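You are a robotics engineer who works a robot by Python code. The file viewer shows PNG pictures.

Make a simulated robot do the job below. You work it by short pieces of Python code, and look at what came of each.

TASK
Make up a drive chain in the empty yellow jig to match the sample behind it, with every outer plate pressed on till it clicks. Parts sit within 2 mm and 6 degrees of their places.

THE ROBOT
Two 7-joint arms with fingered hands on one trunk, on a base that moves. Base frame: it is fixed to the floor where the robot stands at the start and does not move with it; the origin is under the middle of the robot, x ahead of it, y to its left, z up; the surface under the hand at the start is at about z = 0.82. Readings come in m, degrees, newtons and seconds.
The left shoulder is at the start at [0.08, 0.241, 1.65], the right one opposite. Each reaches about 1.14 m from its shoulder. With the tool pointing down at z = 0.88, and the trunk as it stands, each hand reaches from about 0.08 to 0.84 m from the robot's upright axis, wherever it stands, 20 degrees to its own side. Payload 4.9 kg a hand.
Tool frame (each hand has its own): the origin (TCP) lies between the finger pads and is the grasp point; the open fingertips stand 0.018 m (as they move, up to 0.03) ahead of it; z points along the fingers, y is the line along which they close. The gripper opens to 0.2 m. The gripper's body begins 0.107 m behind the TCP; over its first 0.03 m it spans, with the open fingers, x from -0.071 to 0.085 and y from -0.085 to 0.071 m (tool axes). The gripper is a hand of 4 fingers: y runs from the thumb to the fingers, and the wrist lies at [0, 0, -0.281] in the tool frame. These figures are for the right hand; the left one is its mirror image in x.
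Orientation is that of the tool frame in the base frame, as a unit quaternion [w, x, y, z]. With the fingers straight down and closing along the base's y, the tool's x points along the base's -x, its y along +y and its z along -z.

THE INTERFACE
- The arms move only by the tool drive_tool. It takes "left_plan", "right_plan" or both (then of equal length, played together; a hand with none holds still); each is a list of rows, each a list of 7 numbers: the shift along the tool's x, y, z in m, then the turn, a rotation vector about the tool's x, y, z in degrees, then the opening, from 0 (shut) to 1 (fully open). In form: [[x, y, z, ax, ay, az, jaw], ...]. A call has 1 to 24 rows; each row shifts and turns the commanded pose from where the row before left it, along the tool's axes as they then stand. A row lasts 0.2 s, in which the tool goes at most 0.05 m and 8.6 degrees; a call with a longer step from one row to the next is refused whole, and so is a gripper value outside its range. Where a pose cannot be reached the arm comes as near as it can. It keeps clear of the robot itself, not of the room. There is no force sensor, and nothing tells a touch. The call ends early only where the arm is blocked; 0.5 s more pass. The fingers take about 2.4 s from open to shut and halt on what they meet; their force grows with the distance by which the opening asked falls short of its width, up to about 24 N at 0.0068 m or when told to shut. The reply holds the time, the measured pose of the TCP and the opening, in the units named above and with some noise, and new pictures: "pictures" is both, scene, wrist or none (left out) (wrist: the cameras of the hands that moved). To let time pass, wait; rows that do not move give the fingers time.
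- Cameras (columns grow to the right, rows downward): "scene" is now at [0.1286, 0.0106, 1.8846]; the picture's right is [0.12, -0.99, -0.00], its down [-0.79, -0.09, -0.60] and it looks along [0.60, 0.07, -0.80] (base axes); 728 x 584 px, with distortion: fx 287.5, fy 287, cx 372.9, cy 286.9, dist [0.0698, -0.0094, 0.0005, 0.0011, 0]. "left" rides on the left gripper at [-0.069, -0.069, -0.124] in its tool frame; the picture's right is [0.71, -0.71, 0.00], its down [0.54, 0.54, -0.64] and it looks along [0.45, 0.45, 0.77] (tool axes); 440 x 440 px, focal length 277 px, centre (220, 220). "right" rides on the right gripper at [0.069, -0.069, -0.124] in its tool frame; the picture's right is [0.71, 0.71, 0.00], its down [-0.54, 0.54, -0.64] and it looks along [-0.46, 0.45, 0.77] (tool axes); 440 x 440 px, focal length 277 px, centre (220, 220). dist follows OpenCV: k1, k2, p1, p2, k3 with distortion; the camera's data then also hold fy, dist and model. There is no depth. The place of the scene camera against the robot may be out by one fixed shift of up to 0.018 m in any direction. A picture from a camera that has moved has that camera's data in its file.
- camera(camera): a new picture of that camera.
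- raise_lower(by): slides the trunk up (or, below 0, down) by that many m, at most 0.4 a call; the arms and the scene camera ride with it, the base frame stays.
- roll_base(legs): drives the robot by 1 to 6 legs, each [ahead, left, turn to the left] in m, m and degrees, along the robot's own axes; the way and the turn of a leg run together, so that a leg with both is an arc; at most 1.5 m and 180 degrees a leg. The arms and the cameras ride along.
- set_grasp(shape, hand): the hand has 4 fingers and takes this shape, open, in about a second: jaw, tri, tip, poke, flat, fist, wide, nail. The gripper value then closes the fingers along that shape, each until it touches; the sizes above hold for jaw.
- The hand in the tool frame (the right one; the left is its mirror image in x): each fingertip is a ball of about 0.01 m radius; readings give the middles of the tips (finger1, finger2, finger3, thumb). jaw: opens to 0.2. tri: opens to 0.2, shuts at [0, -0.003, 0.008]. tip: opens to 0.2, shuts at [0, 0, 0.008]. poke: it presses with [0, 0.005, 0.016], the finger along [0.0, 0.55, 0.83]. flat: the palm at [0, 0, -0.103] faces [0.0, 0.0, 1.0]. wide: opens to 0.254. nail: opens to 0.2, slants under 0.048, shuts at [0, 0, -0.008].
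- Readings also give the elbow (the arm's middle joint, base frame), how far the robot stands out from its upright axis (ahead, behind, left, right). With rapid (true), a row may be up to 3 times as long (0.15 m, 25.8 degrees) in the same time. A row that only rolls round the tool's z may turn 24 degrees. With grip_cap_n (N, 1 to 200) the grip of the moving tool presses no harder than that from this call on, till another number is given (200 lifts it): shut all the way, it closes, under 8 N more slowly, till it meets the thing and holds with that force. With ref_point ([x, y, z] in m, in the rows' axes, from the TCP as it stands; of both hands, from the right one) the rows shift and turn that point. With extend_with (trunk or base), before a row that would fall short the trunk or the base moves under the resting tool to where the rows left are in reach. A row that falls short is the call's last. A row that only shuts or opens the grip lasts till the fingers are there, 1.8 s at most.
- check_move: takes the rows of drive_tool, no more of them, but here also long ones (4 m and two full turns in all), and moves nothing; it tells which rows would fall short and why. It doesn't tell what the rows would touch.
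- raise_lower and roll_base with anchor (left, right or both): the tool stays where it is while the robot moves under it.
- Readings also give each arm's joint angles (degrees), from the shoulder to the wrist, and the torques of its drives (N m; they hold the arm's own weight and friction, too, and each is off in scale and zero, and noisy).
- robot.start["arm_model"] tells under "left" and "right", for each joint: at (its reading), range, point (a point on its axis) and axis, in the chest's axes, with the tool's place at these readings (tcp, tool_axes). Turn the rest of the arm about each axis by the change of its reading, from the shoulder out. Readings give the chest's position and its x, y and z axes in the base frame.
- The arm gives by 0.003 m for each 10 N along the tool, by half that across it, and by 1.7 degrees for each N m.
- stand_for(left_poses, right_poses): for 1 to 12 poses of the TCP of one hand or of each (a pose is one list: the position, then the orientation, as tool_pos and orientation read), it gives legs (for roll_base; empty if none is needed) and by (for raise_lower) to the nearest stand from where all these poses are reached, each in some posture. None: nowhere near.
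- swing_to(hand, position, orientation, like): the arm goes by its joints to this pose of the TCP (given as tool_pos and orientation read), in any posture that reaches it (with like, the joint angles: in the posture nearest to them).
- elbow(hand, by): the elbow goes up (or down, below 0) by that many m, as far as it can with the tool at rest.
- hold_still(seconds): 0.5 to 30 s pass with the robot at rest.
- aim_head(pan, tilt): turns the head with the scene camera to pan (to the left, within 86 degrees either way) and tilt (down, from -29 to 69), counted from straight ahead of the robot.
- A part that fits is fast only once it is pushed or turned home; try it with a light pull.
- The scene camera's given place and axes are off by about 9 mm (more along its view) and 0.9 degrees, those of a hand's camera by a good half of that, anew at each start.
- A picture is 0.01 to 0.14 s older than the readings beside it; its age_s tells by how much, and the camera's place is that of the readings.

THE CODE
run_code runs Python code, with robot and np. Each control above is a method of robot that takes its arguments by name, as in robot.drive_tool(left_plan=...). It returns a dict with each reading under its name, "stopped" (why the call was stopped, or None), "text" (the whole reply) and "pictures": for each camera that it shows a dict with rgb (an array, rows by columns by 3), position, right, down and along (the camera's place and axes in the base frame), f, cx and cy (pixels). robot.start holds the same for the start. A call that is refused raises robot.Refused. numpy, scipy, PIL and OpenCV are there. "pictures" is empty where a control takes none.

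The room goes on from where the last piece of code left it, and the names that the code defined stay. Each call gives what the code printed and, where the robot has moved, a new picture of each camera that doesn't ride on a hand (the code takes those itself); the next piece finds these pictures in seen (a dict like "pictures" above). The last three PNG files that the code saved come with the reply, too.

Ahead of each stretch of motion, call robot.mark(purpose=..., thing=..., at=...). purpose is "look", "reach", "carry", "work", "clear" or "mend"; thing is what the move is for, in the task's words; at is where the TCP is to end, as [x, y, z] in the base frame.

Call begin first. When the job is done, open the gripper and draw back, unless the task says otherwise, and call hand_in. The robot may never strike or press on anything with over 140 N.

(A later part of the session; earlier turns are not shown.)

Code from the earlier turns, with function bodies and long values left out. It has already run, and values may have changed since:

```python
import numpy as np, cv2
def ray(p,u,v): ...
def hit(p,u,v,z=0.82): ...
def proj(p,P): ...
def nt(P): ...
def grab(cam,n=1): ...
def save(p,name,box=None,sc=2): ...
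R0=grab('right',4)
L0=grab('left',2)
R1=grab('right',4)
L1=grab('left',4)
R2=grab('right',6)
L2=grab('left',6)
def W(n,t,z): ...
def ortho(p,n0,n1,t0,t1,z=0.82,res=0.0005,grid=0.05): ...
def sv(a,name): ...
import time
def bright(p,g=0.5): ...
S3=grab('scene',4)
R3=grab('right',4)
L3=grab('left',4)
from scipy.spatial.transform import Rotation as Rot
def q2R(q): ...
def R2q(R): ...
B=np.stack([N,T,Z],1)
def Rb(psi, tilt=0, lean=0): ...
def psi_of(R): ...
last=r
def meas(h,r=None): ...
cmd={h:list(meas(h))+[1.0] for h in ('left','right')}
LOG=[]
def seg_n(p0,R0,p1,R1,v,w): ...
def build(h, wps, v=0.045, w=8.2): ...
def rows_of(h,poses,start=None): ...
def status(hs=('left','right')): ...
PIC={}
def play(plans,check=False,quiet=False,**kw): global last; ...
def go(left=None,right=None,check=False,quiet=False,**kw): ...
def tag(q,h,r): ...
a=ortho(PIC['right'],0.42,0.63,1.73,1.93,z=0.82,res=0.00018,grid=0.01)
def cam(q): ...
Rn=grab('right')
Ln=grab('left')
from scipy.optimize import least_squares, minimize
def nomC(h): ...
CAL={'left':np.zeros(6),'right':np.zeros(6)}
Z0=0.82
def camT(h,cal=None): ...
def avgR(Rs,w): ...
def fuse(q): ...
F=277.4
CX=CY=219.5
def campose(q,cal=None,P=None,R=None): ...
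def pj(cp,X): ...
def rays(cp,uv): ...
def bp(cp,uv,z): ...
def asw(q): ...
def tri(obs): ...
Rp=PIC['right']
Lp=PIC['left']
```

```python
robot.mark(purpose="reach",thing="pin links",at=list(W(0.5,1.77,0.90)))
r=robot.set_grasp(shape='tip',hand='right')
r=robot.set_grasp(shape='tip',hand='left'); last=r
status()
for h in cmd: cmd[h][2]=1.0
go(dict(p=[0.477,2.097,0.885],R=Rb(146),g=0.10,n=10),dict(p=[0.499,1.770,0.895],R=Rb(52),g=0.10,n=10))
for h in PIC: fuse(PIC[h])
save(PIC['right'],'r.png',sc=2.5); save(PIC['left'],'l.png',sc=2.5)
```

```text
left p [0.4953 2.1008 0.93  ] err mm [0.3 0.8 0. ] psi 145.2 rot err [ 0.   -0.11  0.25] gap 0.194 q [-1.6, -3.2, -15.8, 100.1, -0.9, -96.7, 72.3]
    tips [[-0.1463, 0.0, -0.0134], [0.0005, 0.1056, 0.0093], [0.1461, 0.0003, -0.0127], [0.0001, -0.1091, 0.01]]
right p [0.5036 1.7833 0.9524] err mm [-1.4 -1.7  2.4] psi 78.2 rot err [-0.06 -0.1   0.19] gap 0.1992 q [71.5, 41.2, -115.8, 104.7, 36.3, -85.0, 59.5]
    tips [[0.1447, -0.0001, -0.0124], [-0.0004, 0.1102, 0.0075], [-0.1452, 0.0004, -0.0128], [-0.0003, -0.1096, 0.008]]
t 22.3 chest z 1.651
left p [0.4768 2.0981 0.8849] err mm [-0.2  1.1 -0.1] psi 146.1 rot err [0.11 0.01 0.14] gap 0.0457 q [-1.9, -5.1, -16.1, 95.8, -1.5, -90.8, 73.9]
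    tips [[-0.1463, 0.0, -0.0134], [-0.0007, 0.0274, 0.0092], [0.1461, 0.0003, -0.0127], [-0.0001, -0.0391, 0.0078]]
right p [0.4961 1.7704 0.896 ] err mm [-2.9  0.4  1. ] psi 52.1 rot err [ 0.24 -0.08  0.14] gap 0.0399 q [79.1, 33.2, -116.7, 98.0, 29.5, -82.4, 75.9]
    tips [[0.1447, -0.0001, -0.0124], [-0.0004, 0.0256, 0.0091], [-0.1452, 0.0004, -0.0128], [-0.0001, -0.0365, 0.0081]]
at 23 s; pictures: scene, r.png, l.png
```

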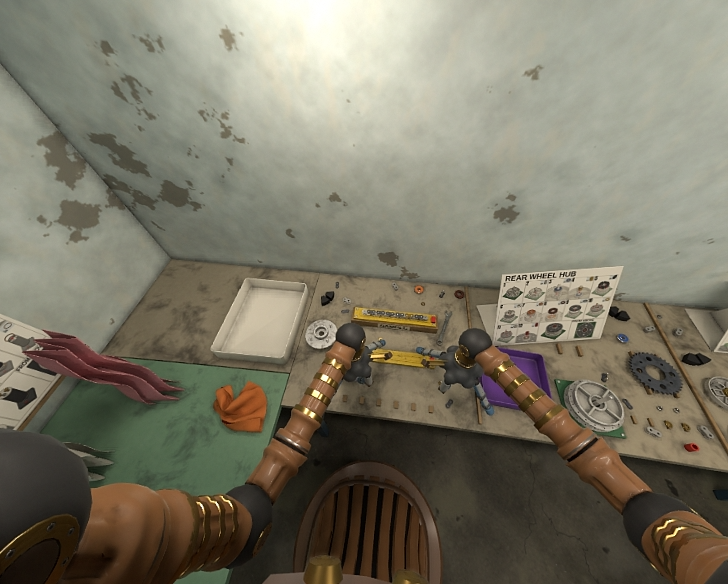

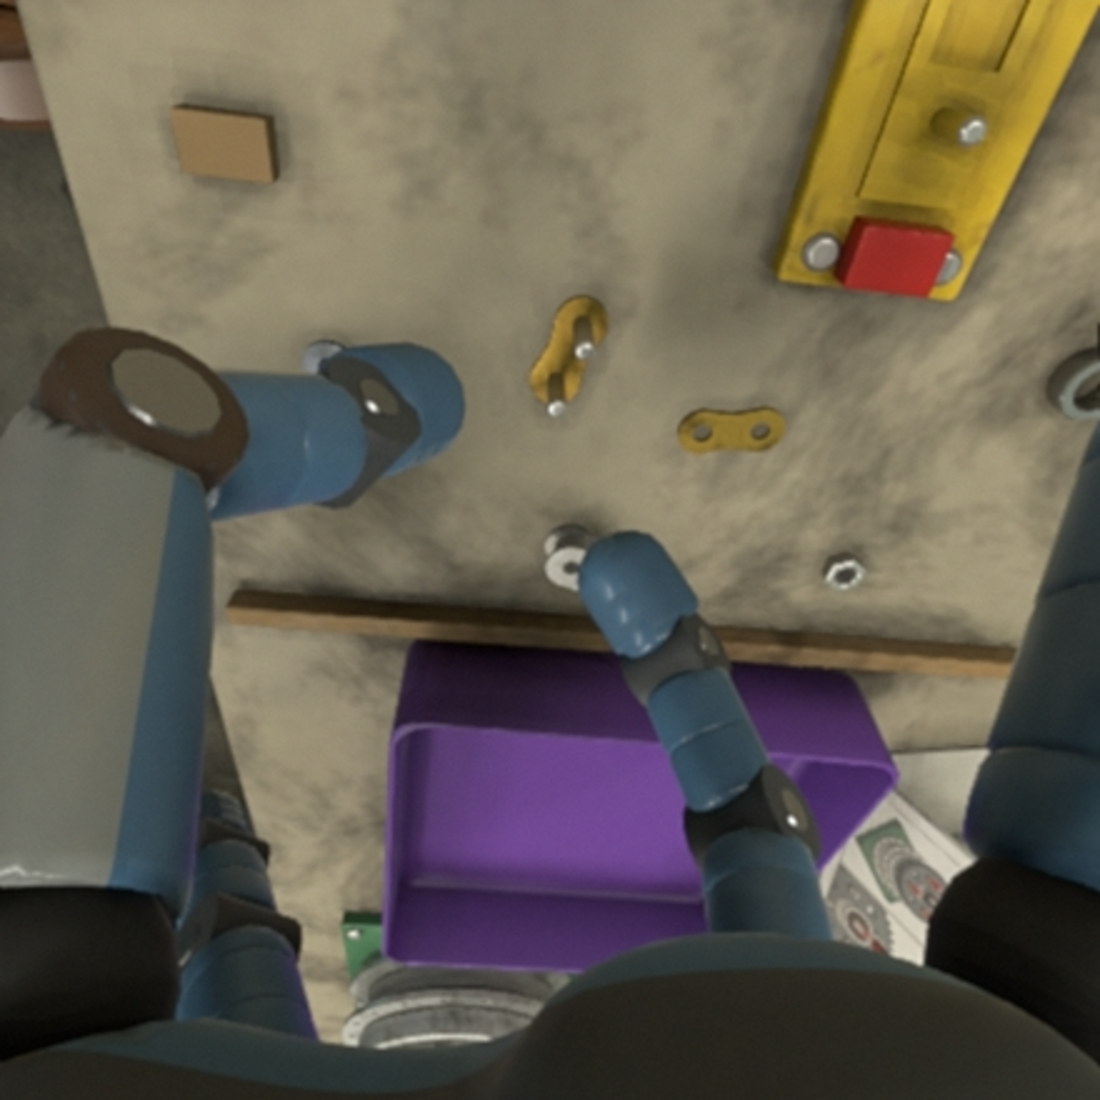

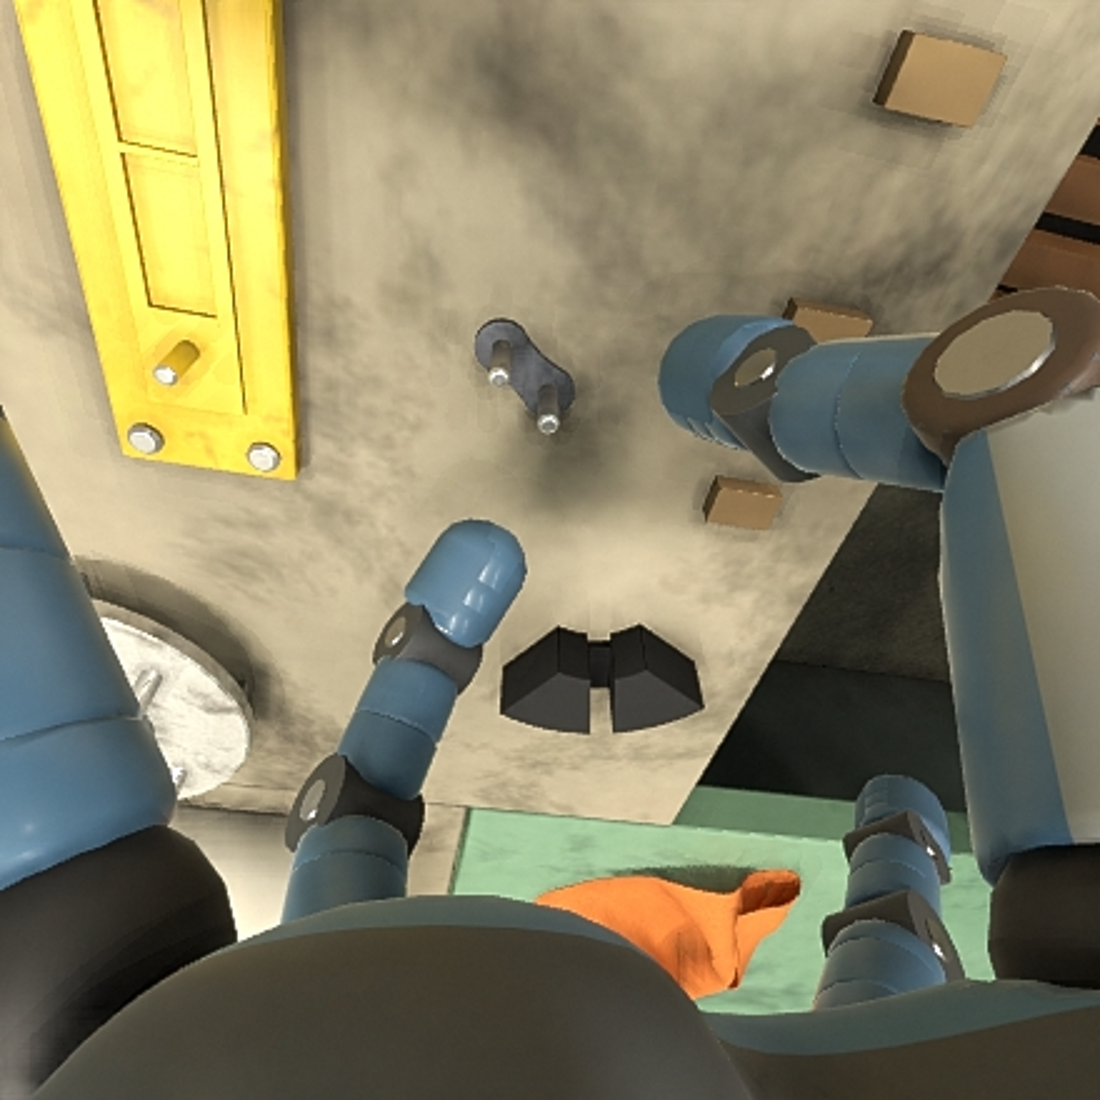

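```python
def snap(h):
    q=dict(robot.camera(camera=h)['pictures'][h]); q['tp'],q['tR']=meas(h); q['cp'],q['cR']=cmd[h][0].copy(),cmd[h][1].copy(); q['h']=h; q['tips']=np.array(last[h+'_fingertips']); q['id']=len(LOG); fuse(q); LOG.append(q); PIC[h]=q; return q
Ra,La=LOG[-1],LOG[-2]
if Ra['h']!='right': Ra,La=La,Ra
Rb_=snap('right'); Lb_=snap('left')
def benchmask(q):
    a=cv2.GaussianBlur(q['rgb'].astype(np.float32),(0,0),1.2)+1
    rg=a[...,0]/a[...,1]; bg=a[...,2]/a[...,1]
    m=(rg>0.99)&(rg<1.14)&(bg>0.73)&(bg<0.93)&(a[...,1]>70)&(a[...,0]<250)
    m[355:]=False
    return cv2.erode(m.astype(np.uint8),np.ones((5,5),np.uint8))
def orth(q,n0,n1,t0,t1,z,res,img):
    ns=n0+res*np.arange(int((n1-n0)/res)); ts=t0+res*np.arange(int((t1-t0)/res))
    tt,nn=np.meshgrid(ts,ns); X=np.stack([nn,tt,np.full_like(nn,z)],-1); cp=campose(q)
    uv=pj(cp,X).astype(np.float32); uv[((X-cp[0])@cp[1][:,2])<0.02]=-50
    return [cv2.remap(i,uv[...,0],uv[...,1],cv2.INTER_CUBIC if i.dtype==np.float32 else cv2.INTER_NEAREST) for i in img]
def gray(q): return np.log(q['rgb'].astype(np.float32).mean(2)+5)
def match(qa,qb,box,srch=0.012,res=0.0008,half=14,step=14,thr=0.8):
    n0,n1,t0,t1=box; out=[]; ims=[]
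    for q in (qa,qb):
        g,m=orth(q,n0,n1,t0,t1,Z0,res,[gray(q),benchmask(q)])
        mf=m.astype(np.float32)
        g=cv2.GaussianBlur(g,(0,0),1.3)-cv2.GaussianBlur(g*mf,(0,0),7)/(cv2.GaussianBlur(mf,(0,0),7)+1e-4)
        ims.append((g*mf,m))
    (ga,ma),(gb,mb)=ims; s=int(srch/res)
    for j in range(half+s,ga.shape[0]-half-s,step):
        for i in range(half+s,ga.shape[1]-half-s,step):
            if ma[j-half:j+half+1,i-half:i+half+1].min()==0 or mb[j,i]==0: continue
            a=ga[j-half:j+half+1,i-half:i+half+1]
            if a.std()<0.006: continue
            c=cv2.matchTemplate(gb[j-half-s:j+half+s+1,i-half-s:i+half+s+1],a,cv2.TM_CCOEFF_NORMED)
            y,x=np.unravel_index(c.argmax(),c.shape)
            if c[y,x]<thr or min(x,y)==0 or max(x,y)==2*s: continue
            if mb[j+y-s-half:j+y-s+half+1,i+x-s-half:i+x-s+half+1].min()==0: continue
            g_=np.array([c[y+1,x]-c[y-1,x],c[y,x+1]-c[y,x-1]])/2
            hxy=(c[y+1,x+1]-c[y+1,x-1]-c[y-1,x+1]+c[y-1,x-1])/4
            H=np.array([[c[y+1,x]+c[y-1,x]-2*c[y,x],hxy],[hxy,c[y,x+1]+c[y,x-1]-2*c[y,x]]])
            if np.linalg.eigvalsh(H).max()>-0.008: continue
            d=-np.linalg.solve(H,g_)
            Xa=[n0+j*res,t0+i*res,Z0]; Xb=[n0+(j+y-s+d[0])*res,t0+(i+x-s+d[1])*res,Z0]
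            out.append(np.r_[pj(campose(qa),Xa),pj(campose(qb),Xb)])
    return np.array(out).reshape(-1,4)
def BA(views,pairs,freez=True,extra=None,verbose=True):
    global Z0
    ix={id(v):i for i,v in enumerate(views)}
    def unpack(x):
        cal={'left':x[0:6],'right':x[6:12]}
        cps=[campose(v,cal[v['h']],v['P0']+x[13+6*i:16+6*i],Rot.from_rotvec(x[16+6*i:19+6*i]).as_matrix()@v['R0']) for i,v in enumerate(views)]
        return cal,x[12],cps
    def res(x,split=False):
        cal,z,cps=unpack(x); r=[]
        for qa,qb,m in pairs:
            if len(m)==0: continue
            ca,cb=cps[ix[id(qa)]],cps[ix[id(qb)]]
            Xa=bp(ca,m[:,:2],z); Xb=bp(cb,m[:,2:],z)
            sg=0.5*np.hypot(np.linalg.norm(Xa-ca[0],axis=1),np.linalg.norm(Xb-cb[0],axis=1))/F
            e=((Xa-Xb)[:,:2]/sg[:,None]).ravel(); r.append(e/np.sqrt(1+e*e/4)**.5 if not split else e)
        if split: return r
        r.append(x[:12]/np.tile([.003]*3+[.006]*3,2)); r.append([(z-0.82)/0.01])
        r.append(x[13:]/np.tile([.0007]*3+[.0012]*3,len(views)))
        if extra: r.append(extra(cal,z,cps))
        return np.concatenate(r)
    x0=np.r_[CAL['left'],CAL['right'],Z0,np.zeros(6*len(views))]
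    s=least_squares(res,x0,x_scale=1e-3); x=s.x
    CAL['left'],CAL['right'],Z0=x[:6],x[6:12],x[12]
    for i,v in enumerate(views): v['P']=v['P0']+x[13+6*i:16+6*i]; v['R']=Rot.from_rotvec(x[16+6*i:19+6*i]).as_matrix()@v['R0']
    if verbose:
        sd=np.sqrt(np.diag(np.linalg.inv(s.jac.T@s.jac)))
        for k,h in ((0,'left'),(6,'right')): print(h,(x[k:k+3]*1e3).round(2),np.degrees(x[k+3:k+6]).round(2),'sd',(sd[k:k+3]*1e3).round(2),np.degrees(sd[k+3:k+6]).round(2))
        print('Z0',Z0,sd[12]); print('n',[len(m) for _,_,m in pairs],'med',[round(float(np.median(abs(e))),2) for e in res(x,True)])
        print((x[13:].reshape(-1,6)*[1e3,1e3,1e3,57.3,57.3,57.3]).round(2))
views=[R3,Rp,Rb_,Lp,Lb_,L1,R1,R0]
box=(0.385,0.97,1.6,2.36)
for it,sr in enumerate((0.016,0.005,0.003)):
    pairs=[(a,b,match(a,b,box,sr)) for a,b in ((R3,Rp),(R3,Rb_),(Rp,Rb_),(Lp,Lb_),(R3,Lp),(R3,Lb_),(L1,Rp),(L1,Rb_))]
    BA(views[:6],pairs,verbose=it!=1)
```

```text
left [-1.78  6.   -0.64] [ 0.17  0.25 -0.42] sd [0.84 0.83 2.11] [0.11 0.13 0.12]
right [ 1.08 -2.02  0.52] [-0.26  0.67 -0.25] sd [0.7  0.65 2.12] [0.08 0.09 0.13]
Z0 0.8180054830866931 0.0021828616770707735
n [105, 44, 79, 120, 146, 89, 15, 12] med [0.12, 0.1, 0.1, 0.24, 0.25, 0.22, 0.11, 0.26]
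[[ 0.01 -0.14 -0.09 -0.02 -0.02  0.  ]
 [-0.15  0.3  -0.06  0.    0.    0.01]
 [ 0.07 -0.3   0.12  0.01 -0.05 -0.  ]
 [ 0.6  -0.18 -0.36  0.   -0.07  0.  ]
 [-0.33  0.06 -0.27 -0.05  0.12  0.01]
 [-0.19  0.27  0.67  0.05 -0.    0.01]]
left [-1.34  4.75 -0.1 ] [-0.11  0.25 -0.29] sd [0.82 0.82 2.11] [0.11 0.12 0.12]
right [ 1.24 -1.98 -0.  ] [-0.24  0.65 -0.28] sd [0.68 0.65 2.11] [0.08 0.08 0.13]
Z0 0.8184746625957121 0.002175531865360394
n [97, 41, 87, 118, 135, 101, 23, 17] med [0.09, 0.1, 0.1, 0.13, 0.14, 0.14, 0.09, 0.14]
[[ 0.02 -0.1  -0.13 -0.   -0.01  0.02]
 [-0.2   0.32  0.02  0.    0.01  0.  ]
 [ 0.08 -0.3   0.11  0.01 -0.04 -0.01]
 [ 0.69 -0.22 -0.01 -0.04  0.   -0.  ]
 [-0.4   0.16 -0.21  0.03  0.01 -0.  ]
 [-0.19  0.13  0.22  0.02  0.01  0.02]]
at 23 s; pictures: none, as the robot has not moved
```

```python
def crop(q,c,half,sc):
    x0,y0=int(round(c[0]))-half,int(round(c[1]))-half
    M=np.array([[1/sc,0,x0-0.5+0.5/sc],[0,1/sc,y0-0.5+0.5/sc]])
    im=cv2.warpAffine(q['rgb'],M,(2*half*sc,2*half*sc),flags=cv2.INTER_CUBIC|cv2.WARP_INVERSE_MAP)
    return im,(lambda uv:(np.asarray(uv)-M[:,2])*sc)
def poly(im,uv,col,closed=True): cv2.polylines(im,[np.round(uv*16).astype(np.int32)],closed,col,1,cv2.LINE_AA,4)
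def ballring(cp,c,r):
    d=c-cp[0]; D=np.linalg.norm(d); d/=D; a=np.cross(d,[0,0,1.]); a/=np.linalg.norm(a); b=np.cross(d,a); th=np.linspace(0,2*np.pi,60)
    return pj(cp,c+r/np.sqrt(1-r*r/D/D)*(np.outer(np.cos(th),a)+np.outer(np.sin(th),b)))
jawR=np.array(robot.start['right_fingertips']); jawL=np.array(robot.start['left_fingertips'])
rows=[]
for h,lst in (('right',[(R2,jawR[1]),(R2,jawR[2]),(Rp,Rp['tips'][1]),(Rp,Rp['tips'][3])]),('left',[(L2,jawL[1]),(L2,jawL[2]),(Lp,Lp['tips'][1]),(Lp,Lp['tips'][3])])):
    row=[]
    for q,tp in lst:
        cp=camT(h); im,f=crop(q,pj(cp,tp),36,5); poly(im,f(ballring(cp,tp,0.01)),(255,0,0)); row.append(im)
    rows.append(np.hstack(row))
    row=[]
    qb=Rb_ if h=='right' else Lb_; q2=R2 if h=='right' else L2; jw=jawR if h=='right' else jawL
    for q,tp in [(qb,np.array([0,0.02,0.008])),(qb,np.array([0,-0.02,0.008])),(q2,jw[0]),(q2,jw[3])]:
        cp=camT(h); im,f=crop(q,pj(cp,tp),36,5); poly(im,f(ballring(cp,tp,0.01)),(255,0,0)); row.append(im)
    rows.append(np.hstack(row))
sv(np.vstack(rows),'a.png')
```

```text
at 23 s; pictures: a.png
```

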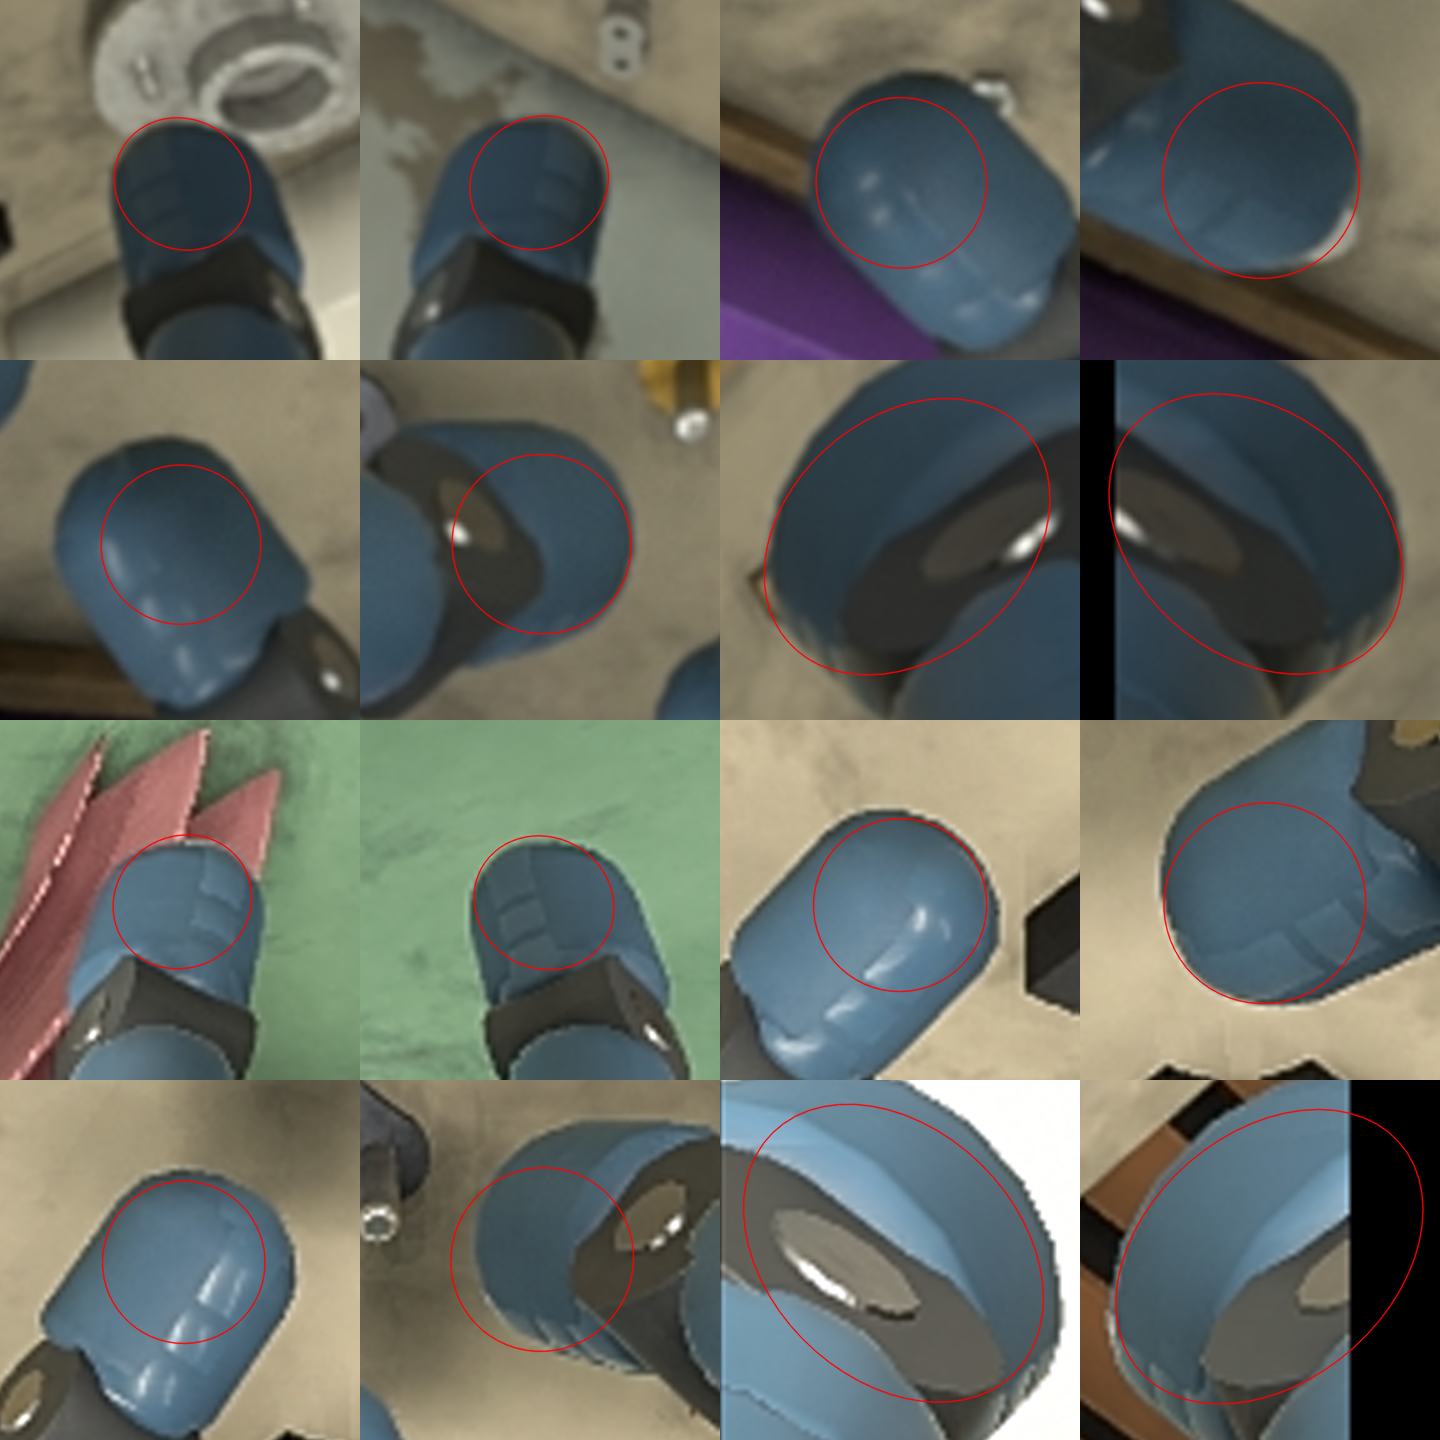

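```python
DIM=dict(p=0.01905,r=0.0079,w=0.0066,th=0.0024,rh=0.0033,rp=0.0029,H=0.026,c=0.002,rt=0.0018,ri=0.009,wi=0.0075,hi=0.0177,rhi=0.0033,rr=0.006)
def outline(p,r,w,n=20):
    rho=(p*p/4+w*w-r*r)/(2*(r-w)); a=np.arctan2(w+rho,-p/2)
    th=np.linspace(-a,a,n); lobe=np.stack([p/2+r*np.cos(th),r*np.sin(th)],1)
    b=np.arcsin(p/2/(r+rho)); ph=np.linspace(b,-b,9)[1:-1]; arc=np.stack([rho*np.sin(ph),w+rho-rho*np.cos(ph)],1)
    h=np.vstack([lobe,arc]); return np.vstack([h,-h])
_th=np.linspace(0,2*np.pi,24,endpoint=False); UC=np.stack([np.cos(_th),np.sin(_th)],1)
def at(o,z): return np.c_[o,np.full(len(o),z)]
def circ(x,r,z,y=0): return at(UC*r+[x,y],z)
def prism(o,z0,z1,ls,lt): return [('side',at(o,z0),at(o,z1),ls),('poly',at(o,z1),None,lt)]
def pin(x,z0,D,ls=3,lc=4,lt=5):
    return [('hull',circ(x,D['rp'],z0),circ(x,D['rp'],D['H']-D['c']),ls),('hull',circ(x,D['rp'],D['H']-D['c']),circ(x,D['rt'],D['H']),lc),('poly',circ(x,D['rt'],D['H']),None,lt)]
def m_plate(D):
    s=prism(outline(D['p'],D['r'],D['w']),0,D['th'],1,2)
    for x in (-D['p']/2,D['p']/2): s+=[('hole',circ(x,D['rh'],D['th']),circ(x,D['rh'],0),(3,4))]
    return s
def m_pin(D):
    s=prism(outline(D['p'],D['r'],D['w']),0,D['th'],1,2)
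    a,b=pin(-D['p']/2,D['th'],D),pin(D['p']/2,D['th'],D)
    return s+[x for pr in zip(a,b) for x in pr]
def m_inner(D):
    o=outline(D['p'],D['ri'],D['wi']); s=prism(o,0,D['th'],1,5)
    for x in (-D['p']/2,D['p']/2): s+=[('hull',circ(x,D['rr'],D['th']),circ(x,D['rr'],D['hi']-D['th']),6)]
    s+=prism(o,D['hi']-D['th'],D['hi'],1,2)
    for x in (-D['p']/2,D['p']/2): s+=[('poly',circ(x,D['rhi'],D['hi']),None,3)]
    return s
MOD=dict(plate=m_plate,pin=m_pin,inner=m_inner)
SS=6
def raster(cp,items,roi):
    x0,y0,x1,y1=roi; lab=np.zeros(((y1-y0)*SS,(x1-x0)*SS),np.uint8)
    for shapes,pos,R in items:
        def f(X): return np.round(((pj(cp,X@R.T+pos)-[x0,y0]+0.5)*SS-0.5)*16).astype(np.int32)
        for k,a,b,l in shapes:
            if k=='poly': cv2.fillPoly(lab,[f(a)],l,8,4)
            elif k=='hull': cv2.fillConvexPoly(lab,cv2.convexHull(np.vstack([f(a),f(b)])),l,8,4)
            elif k=='side':
                A,B_=f(a),f(b); Q=np.stack([A,np.roll(A,-1,0),np.roll(B_,-1,0),B_],1)
                for qd in Q: cv2.fillConvexPoly(lab,qd,l,8,4)
            elif k=='hole':
                A,B_=f(a),f(b); cv2.fillConvexPoly(lab,A,l[0],8,4)
                ar,I=cv2.intersectConvexConvex(A.astype(np.float32),B_.astype(np.float32))
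                if ar>0 and I is not None: cv2.fillConvexPoly(lab,np.round(I).astype(np.int32),l[1],8,4)
    return lab
SIG={'left':0.35,'right':0.85}
def cover(lab,nl,sig):
    h,w=lab.shape[0]//SS,lab.shape[1]//SS
    return np.stack([cv2.GaussianBlur(cv2.resize((lab==k).astype(np.float32),(w,h),interpolation=cv2.INTER_AREA),(0,0),sig) for k in range(nl)],-1)
def fingermask(q):
    a=cv2.GaussianBlur(q['rgb'].astype(np.float32),(0,0),0.7)+2
    m=((a[...,2]/a[...,0]>1.33)&(a[...,1]/a[...,0]>1.2)).astype(np.uint8)
    m=cv2.morphologyEx(m,cv2.MORPH_OPEN,np.ones((5,5),np.uint8)); m=cv2.morphologyEx(m,cv2.MORPH_CLOSE,np.ones((7,7),np.uint8))
    return cv2.dilate(m,cv2.getStructuringElement(cv2.MORPH_ELLIPSE,(7,7)))>0
def Rz(d): return Rot.from_euler('z',d,degrees=True).as_matrix()
def fit(qs,fn,x0,step,prior=None,iters=12,band=3,show=None,sc=8,cps=None,blurs=(1.5,0.0),sel=None,ex=None):
    # fn(x,i)-> items ; minimises colour error, colours solved per view
    x=np.array(x0,float); step=np.array(step,float); cps=cps or [campose(q) for q in qs]
    for bl in blurs:
      for it in range(iters):
        Js=[];rs=[]; rois=[]
        for i,(q,cp) in enumerate(zip(qs,cps)):
            items=fn(x,i)
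            pts=np.vstack([pj(cp,a@R.T+pos) for sh,pos,R in (items if sel is None else items[sel]) for _,a,_,_ in sh])
            mg=band+4+int(2*bl)
            roi=tuple(int(v) for v in np.clip(np.r_[pts.min(0)-mg,pts.max(0)+mg+1],0,440)); rois.append(roi)
            sig=np.hypot(SIG[q['h']],bl); lab=raster(cp,items,roi); nl=lab.max()+1
            img=q['rgb'].astype(np.float32)
            if bl: img=cv2.GaussianBlur(img,(0,0),bl)
            img=img[roi[1]:roi[3],roi[0]:roi[2]]
            c0=cover(lab,nl,sig); edge=(cover(lab,nl,0.3).max(-1)<0.97).astype(np.uint8); k=2*(band+int(bl))+1
            if 'fm' not in q: q['fm']=fingermask(q)
            fm=q['fm'] if ex is None else q['fm']|ex[i]
            if bl: fm=cv2.dilate(fm.astype(np.uint8),np.ones((3,3),np.uint8))>0
            m=(cv2.dilate(edge,cv2.getStructuringElement(cv2.MORPH_ELLIPSE,(k,k)))>0)&~fm[roi[1]:roi[3],roi[0]:roi[2]]
            yy,xx=np.nonzero(m); xx=(xx-xx.mean())/20; yy=(yy-yy.mean())/20
            def des(c): c=c[m]; return np.hstack([c,c*xx[:,None]*0.3,c*yy[:,None]*0.3])
            A=des(c0); Y=img[m]; w=np.ones(len(Y)); reg=np.diag(np.r_[np.full(nl,1e-3),np.full(2*nl,0.05)])
            for _ in range(3):
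                col=np.linalg.solve((A*w[:,None]).T@A+reg,(A*w[:,None]).T@Y); e=A@col-Y; w=1/(1+(e**2).mean(1)/15**2)
            sw=np.sqrt(w)[:,None]; J=[]; Aw=A*sw; Pm=np.linalg.solve(Aw.T@Aw+reg,Aw.T)
            for j in range(len(x)):
                d=np.zeros(len(x)); d[j]=step[j]*(1+bl)
                D_=(des(cover(raster(cp,fn(x+d,i),roi),nl,sig))-des(cover(raster(cp,fn(x-d,i),roi),nl,sig)))@col*sw/(2*(1+bl))
                J.append((D_-Aw@(Pm@D_)).ravel())
            rms=np.sqrt((e**2*w[:,None]).sum()/w.sum()/3); nz=rms*4
            Js.append(np.array(J).T/nz); rs.append((e*sw).ravel()/nz)
        if prior is not None:
            r0=np.array(prior(x)); Js.append(np.array([np.array(prior(x+np.eye(len(x))[j]*step[j]))-r0 for j in range(len(x))]).T); rs.append(r0)
        J=np.vstack(Js); r_=np.concatenate(rs); H=J.T@J+1e-3*np.eye(len(x))
        dx=-np.linalg.solve(H,J.T@r_)*1.3; dx=dx/max(1,abs(dx).max()/(4+4*bl)); x+=dx*step
        if abs(dx).max()<0.12: break
    sd=np.sqrt(np.diag(np.linalg.inv(H)))*step
    if show:
        ims=[]
        for i,(q,cp,roi) in enumerate(zip(qs,cps,rois)):
            c=[(roi[0]+roi[2])/2,(roi[1]+roi[3])/2]; half=max(roi[2]-roi[0],roi[3]-roi[1])//2+4; s_=max(2,int(560/2/half))
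            im,f=crop(q,c,half,s_); raw=im.copy()
            x0_,y0_=int(round(c[0]))-half,int(round(c[1]))-half
            lab=cv2.resize(raster(cp,fn(x,i),(x0_,y0_,x0_+2*half,y0_+2*half)),im.shape[:2],interpolation=cv2.INTER_NEAREST)
            e=np.zeros(lab.shape,bool); e[1:]|=lab[1:]!=lab[:-1]; e[:,1:]|=lab[:,1:]!=lab[:,:-1]; im[e]=(255,0,0)
            ims.append(np.vstack([cv2.resize(raw,(500,500),interpolation=cv2.INTER_AREA),cv2.resize(im,(500,500),interpolation=cv2.INTER_AREA)]))
        SHOW.extend(ims)
    return x,sd,rms
SHOW=[]
def flush(name='f.png'):
    if SHOW: sv(np.hstack(SHOW),name); SHOW.clear()
def fitdims(qs,kind,x0,keys):
    def fn(x,i):
        D=dict(DIM); D.update(zip(keys,x[3:])); return [(MOD[kind](D),np.array([x[0],x[1],Z0]),Rz(x[2]))]
    x,sd,rms=fit(qs,fn,list(x0)+[DIM[k] for k in keys],[2e-4,2e-4,1]+[1.5e-4]*len(keys),prior=lambda x:(x[3:]-[DIM[k] for k in keys])/0.001,show=True)
    print(kind,x[:3],{k:round(v*1e3,2) for k,v in zip(keys,x[3:])},sd*1e3,rms)
t0=time.time()
c=bp(campose(Rb_),[731/2.5-.5,430/2.5-.5],Z0+.0024)
fitdims([Rp,Rb_],'plate',[c[0],c[1],9],['p','r','w','rh'])
flush('a.png')
c=bp(campose(Lb_),[525/2.5-.5,366/2.5-.5],Z0+.0024)
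fitdims([Lp,Lb_],'pin',[c[0],c[1],146],['p','r','w','rp','H','c','rt'])
flush('b.png')
c=bp(campose(Rb_),[567/2.5-.5,350/2.5-.5],Z0+.0024)
fitdims([Rp,Rb_],'pin',[c[0],c[1],76],['p','r','w','rp','H','c','rt'])
flush('c.png'); print(time.time()-t0)
```

```text
plate [0.5601 1.7629 9.9447] {'p': np.float64(18.92), 'r': np.float64(7.77), 'w': np.float64(6.53), 'rh': np.float64(3.01)} [  0.0718   0.0569 310.1954   0.1259   0.0667   0.0972   0.1037] 5.898223728141394
pin [  0.4875   2.0961 144.7652] {'p': np.float64(19.23), 'r': np.float64(7.85), 'w': np.float64(6.61), 'rp': np.float64(2.66), 'H': np.float64(22.76), 'c': np.float64(2.92), 'rt': np.float64(1.99)} [  0.0337   0.0451 178.531    0.0698   0.042    0.0636   0.0565   0.2647   0.291    0.1013] 9.671093133002419
pin [ 0.5026  1.7837 73.4535] {'p': np.float64(19.06), 'r': np.float64(7.82), 'w': np.float64(6.69), 'rp': np.float64(2.57), 'H': np.float64(24.71), 'c': np.float64(3.07), 'rt': np.float64(1.74)} [  0.053    0.0769 235.839    0.0894   0.0855   0.1492   0.056    0.3652   0.3828   0.1488] 8.39730790692587
8.052520990371704
at 23 s; pictures: a.png, b.png, c.png
```

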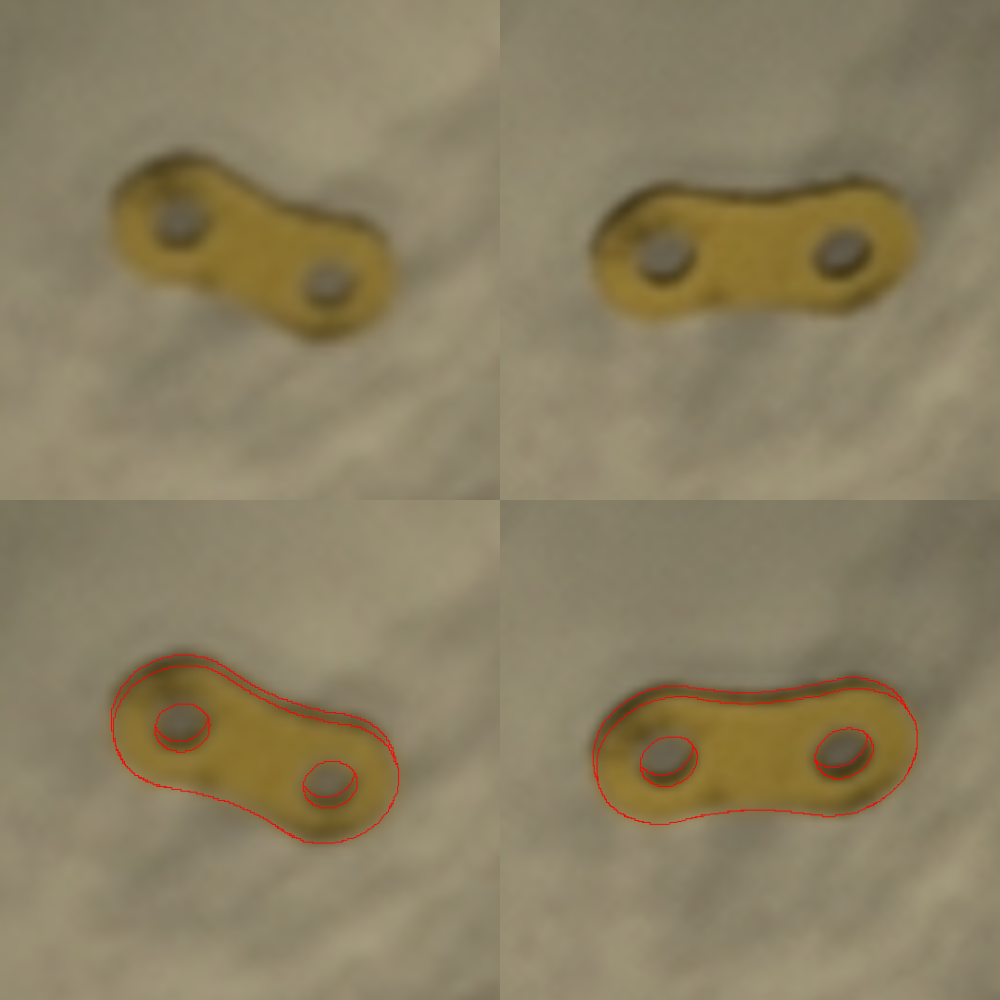

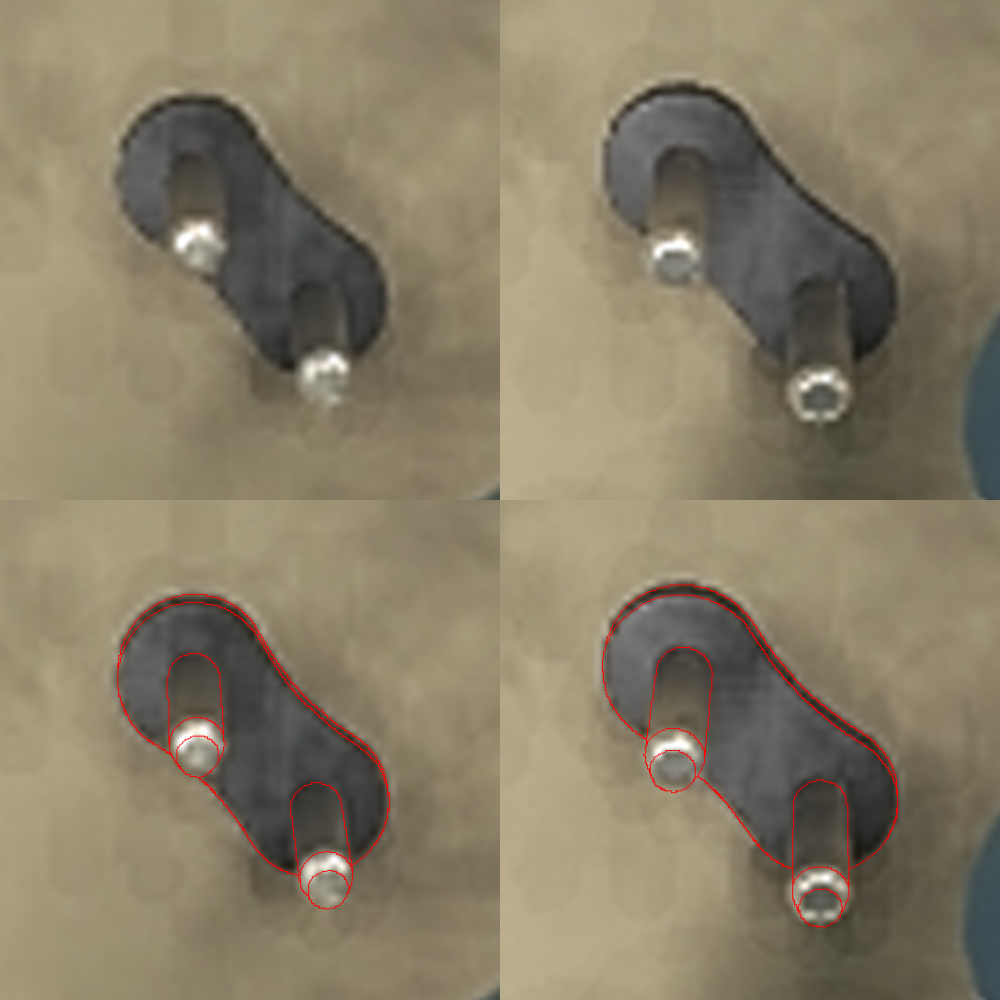

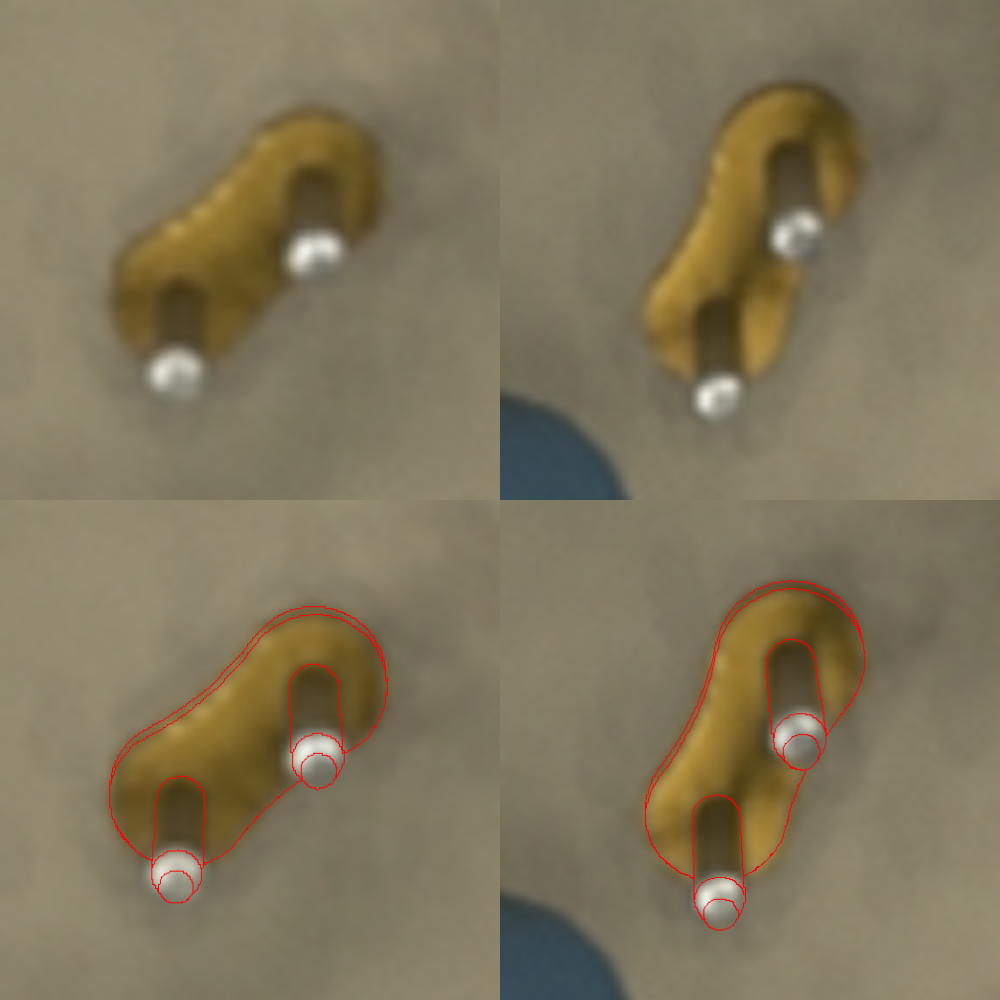

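```python
DIM.update(r=0.0078,rh=0.00305,rp=0.0027,H=0.0235,c=0.0025,rt=0.0018)
REF=[R3,Rp,Rb_,Lp,Lb_,L1]
def foot(q): return bp(campose(q),[220,170],Z0)
def locate(q,refs=None,srch=0.004,verbose=True,add=True):
    c=foot(q); rad=np.clip((campose(q)[0][2]-Z0)*1.1,0.16,0.3)
    box=(max(0.385,c[0]-rad),min(0.97,c[0]+rad),c[1]-rad,c[1]+rad)
    if refs is None: refs=sorted([v for v in REF if v is not q and np.linalg.norm(foot(v)-c)<0.4],key=lambda v:np.linalg.norm(foot(v)-c))[:4]
    ms=[(v,match(q,v,box,srch,step=12)) for v in refs]; ms=[(v,m) for v,m in ms if len(m)]
    n=sum(len(m) for _,m in ms)
    if n>=6:
        uv=np.vstack([m[:,:2] for _,m in ms]); X=np.vstack([bp(campose(v),m[:,2:],Z0) for v,m in ms]); dv=np.concatenate([np.linalg.norm(bp(campose(v),m[:,2:],Z0)-campose(v)[0],axis=1) for v,m in ms])
        sg=0.4*np.hypot(dv,np.linalg.norm(X-campose(q)[0],axis=1))/F
        def res(x,raw=False):
            e=((bp(campose(q,None,q['P0']+x[:3],Rot.from_rotvec(x[3:]).as_matrix()@q['R0']),uv,Z0)-X)[:,:2]/sg[:,None]).ravel()
            if raw: return e
            return np.r_[e/(1+e*e/2)**.35,x/([.001]*3+[.0015]*3)]
        x=least_squares(res,np.zeros(6),x_scale=1e-3).x
        q['P']=q['P0']+x[:3]; q['R']=Rot.from_rotvec(x[3:]).as_matrix()@q['R0']
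        if verbose: print(q['h'],'located n',n,'med %.2f'%np.median(abs(res(x,True))),'corr',(x*[1e3,1e3,1e3,57.3,57.3,57.3]).round(2),'P',q['P'],'P-cmd',((q['P']-q['cp'])*1e3).round(2),np.degrees(Rot.from_matrix(q['R']@q['cR'].T).as_rotvec()).round(2))
    elif verbose: print(q['h'],'not located',n,'P',q['P'],'P-cmd',((q['P']-q['cp'])*1e3).round(2))
    if add and not any(v is q for v in REF): REF.append(q)
    return q
def tocmd(h,P,R,q=None):
    q=q or PIC[h]
    return dict(p=np.array(P)-(q['P']-q['cp']),R=(q['cR']@q['R'].T)@R)
def fitpart(qs,kind,x0,z=None,show=True,**kw):
    z=Z0 if z is None else z; sh=MOD[kind](DIM)
    x,sd,rms=fit(qs,lambda x,i:[(sh,np.array([x[0],x[1],z]),Rz(x[2]))],x0,[2e-4,2e-4,1],show=show,**kw)
    print(kind,x,'sd',(sd*[1e3,1e3,1]).round(2),'rms %.1f'%rms); return x
def ax(psi): return np.array([np.cos(np.radians(psi)),np.sin(np.radians(psi)),0])
def intool(q,X): return q['R'].T@(np.array(X)-q['P'])
def step(left=None,right=None,loc=True,**kw):
    r=go(left,right,**kw)
    for h,w in (('left',left),('right',right)):
        if w is not None and not kw.get('check'):
            fuse(PIC[h])
            if loc: locate(PIC[h])
    return r
for q in (Lb_,Rb_): print(q['P'],(q['P']-q['cp'])*1e3,np.degrees(Rot.from_matrix(q['R']@q['cR'].T).as_rotvec()))
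xl=fitpart([Lp,Lb_],'pin',[0.4875,2.0961,144.8],show=False); xr=fitpart([Rp,Rb_],'pin',[0.5026,1.7837,73.5],show=False)
pl=np.r_[xl[:2],Z0+0.025]+ax(xl[2])*0.009525; pr=np.r_[xr[:2],Z0+0.025]-ax(xr[2])*0.009525
robot.mark(purpose="reach",thing="pin links",at=list(W(*pr)))
step(dict(**tocmd('left',pl,Rb(xl[2])),g=0.08,n=4),dict(**tocmd('right',pr,Rb(53.5)),g=0.08,n=4))
xl=fitpart([PIC['left']],'pin',xl); xr=fitpart([PIC['right']],'pin',xr); flush()
print(intool(PIC['left'],np.r_[xl[:2],Z0]+ax(xl[2])*0.009525),intool(PIC['right'],np.r_[xr[:2],Z0]-ax(xr[2])*0.009525))
sv(np.hstack([cv2.resize(PIC[h]['rgb'],None,fx=1.7,fy=1.7) for h in ('left','right')]),'a.png')
```

```text
[0.4765 2.0976 0.8851] [-0.4975  0.5779  0.0797] [0.1217 0.0693 0.189 ]
[0.4965 1.7707 0.8959] [-2.5374  0.6975  0.9018] [ 0.2037 -0.1391  0.1623]
pin [  0.4876   2.096  144.9276] sd [0.03 0.03 0.2 ] rms 9.8
pin [ 0.5028  1.7834 73.3851] sd [0.05 0.05 0.25] rms 8.6
t 24.2 chest z 1.6508
left p [0.4793 2.1017 0.8431] err mm [-0.9  0.8 -0.3] psi 144.5 rot err [ 0.01 -0.05 -0.22] gap 0.0155 q [-1.7, -4.2, -15.7, 89.2, -1.1, -84.9, 71.9]
    tips [[-0.145, 0.0006, -0.0125], [0.0001, 0.0173, 0.0076], [0.1461, 0.0003, -0.0127], [0.0, -0.0183, 0.008]]
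right p [0.4995 1.7723 0.8446] err mm [-3.1 -1.3  2. ] psi 53.2 rot err [ 0.2   0.18 -0.16] gap 0.0158 q [75.4, 31.2, -115.6, 89.2, 28.8, -76.5, 73.5]
    tips [[0.1372, -0.0001, -0.0056], [-0.0001, 0.0168, 0.0082], [-0.137, 0.0005, -0.0066], [-0.0003, -0.019, 0.0084]]
left located n 260 med 0.20 corr [-0.3   0.19 -0.38 -0.05  0.03  0.09] P [0.4798 2.1014 0.8432] P-cmd [-0.46  0.52 -0.19] [-0.01  0.11 -0.1 ]
right located n 170 med 0.18 corr [ 0.68  1.52 -1.19 -0.03 -0.16 -0.03] P [0.5002 1.7744 0.8432] P-cmd [-2.35  0.83  0.61] [ 0.21  0.11 -0.24]
pin [  0.4856   2.0959 124.9165] sd [0.1  0.12 0.69] rms 5.8
pin [ 0.5016  1.7843 73.0728] sd [0.08 0.08 0.47] rms 10.3
[0.0011 0.0021 0.0247] [-0.0001 -0.0015  0.0247]
at 24 s; pictures: scene, f.png, a.png
```

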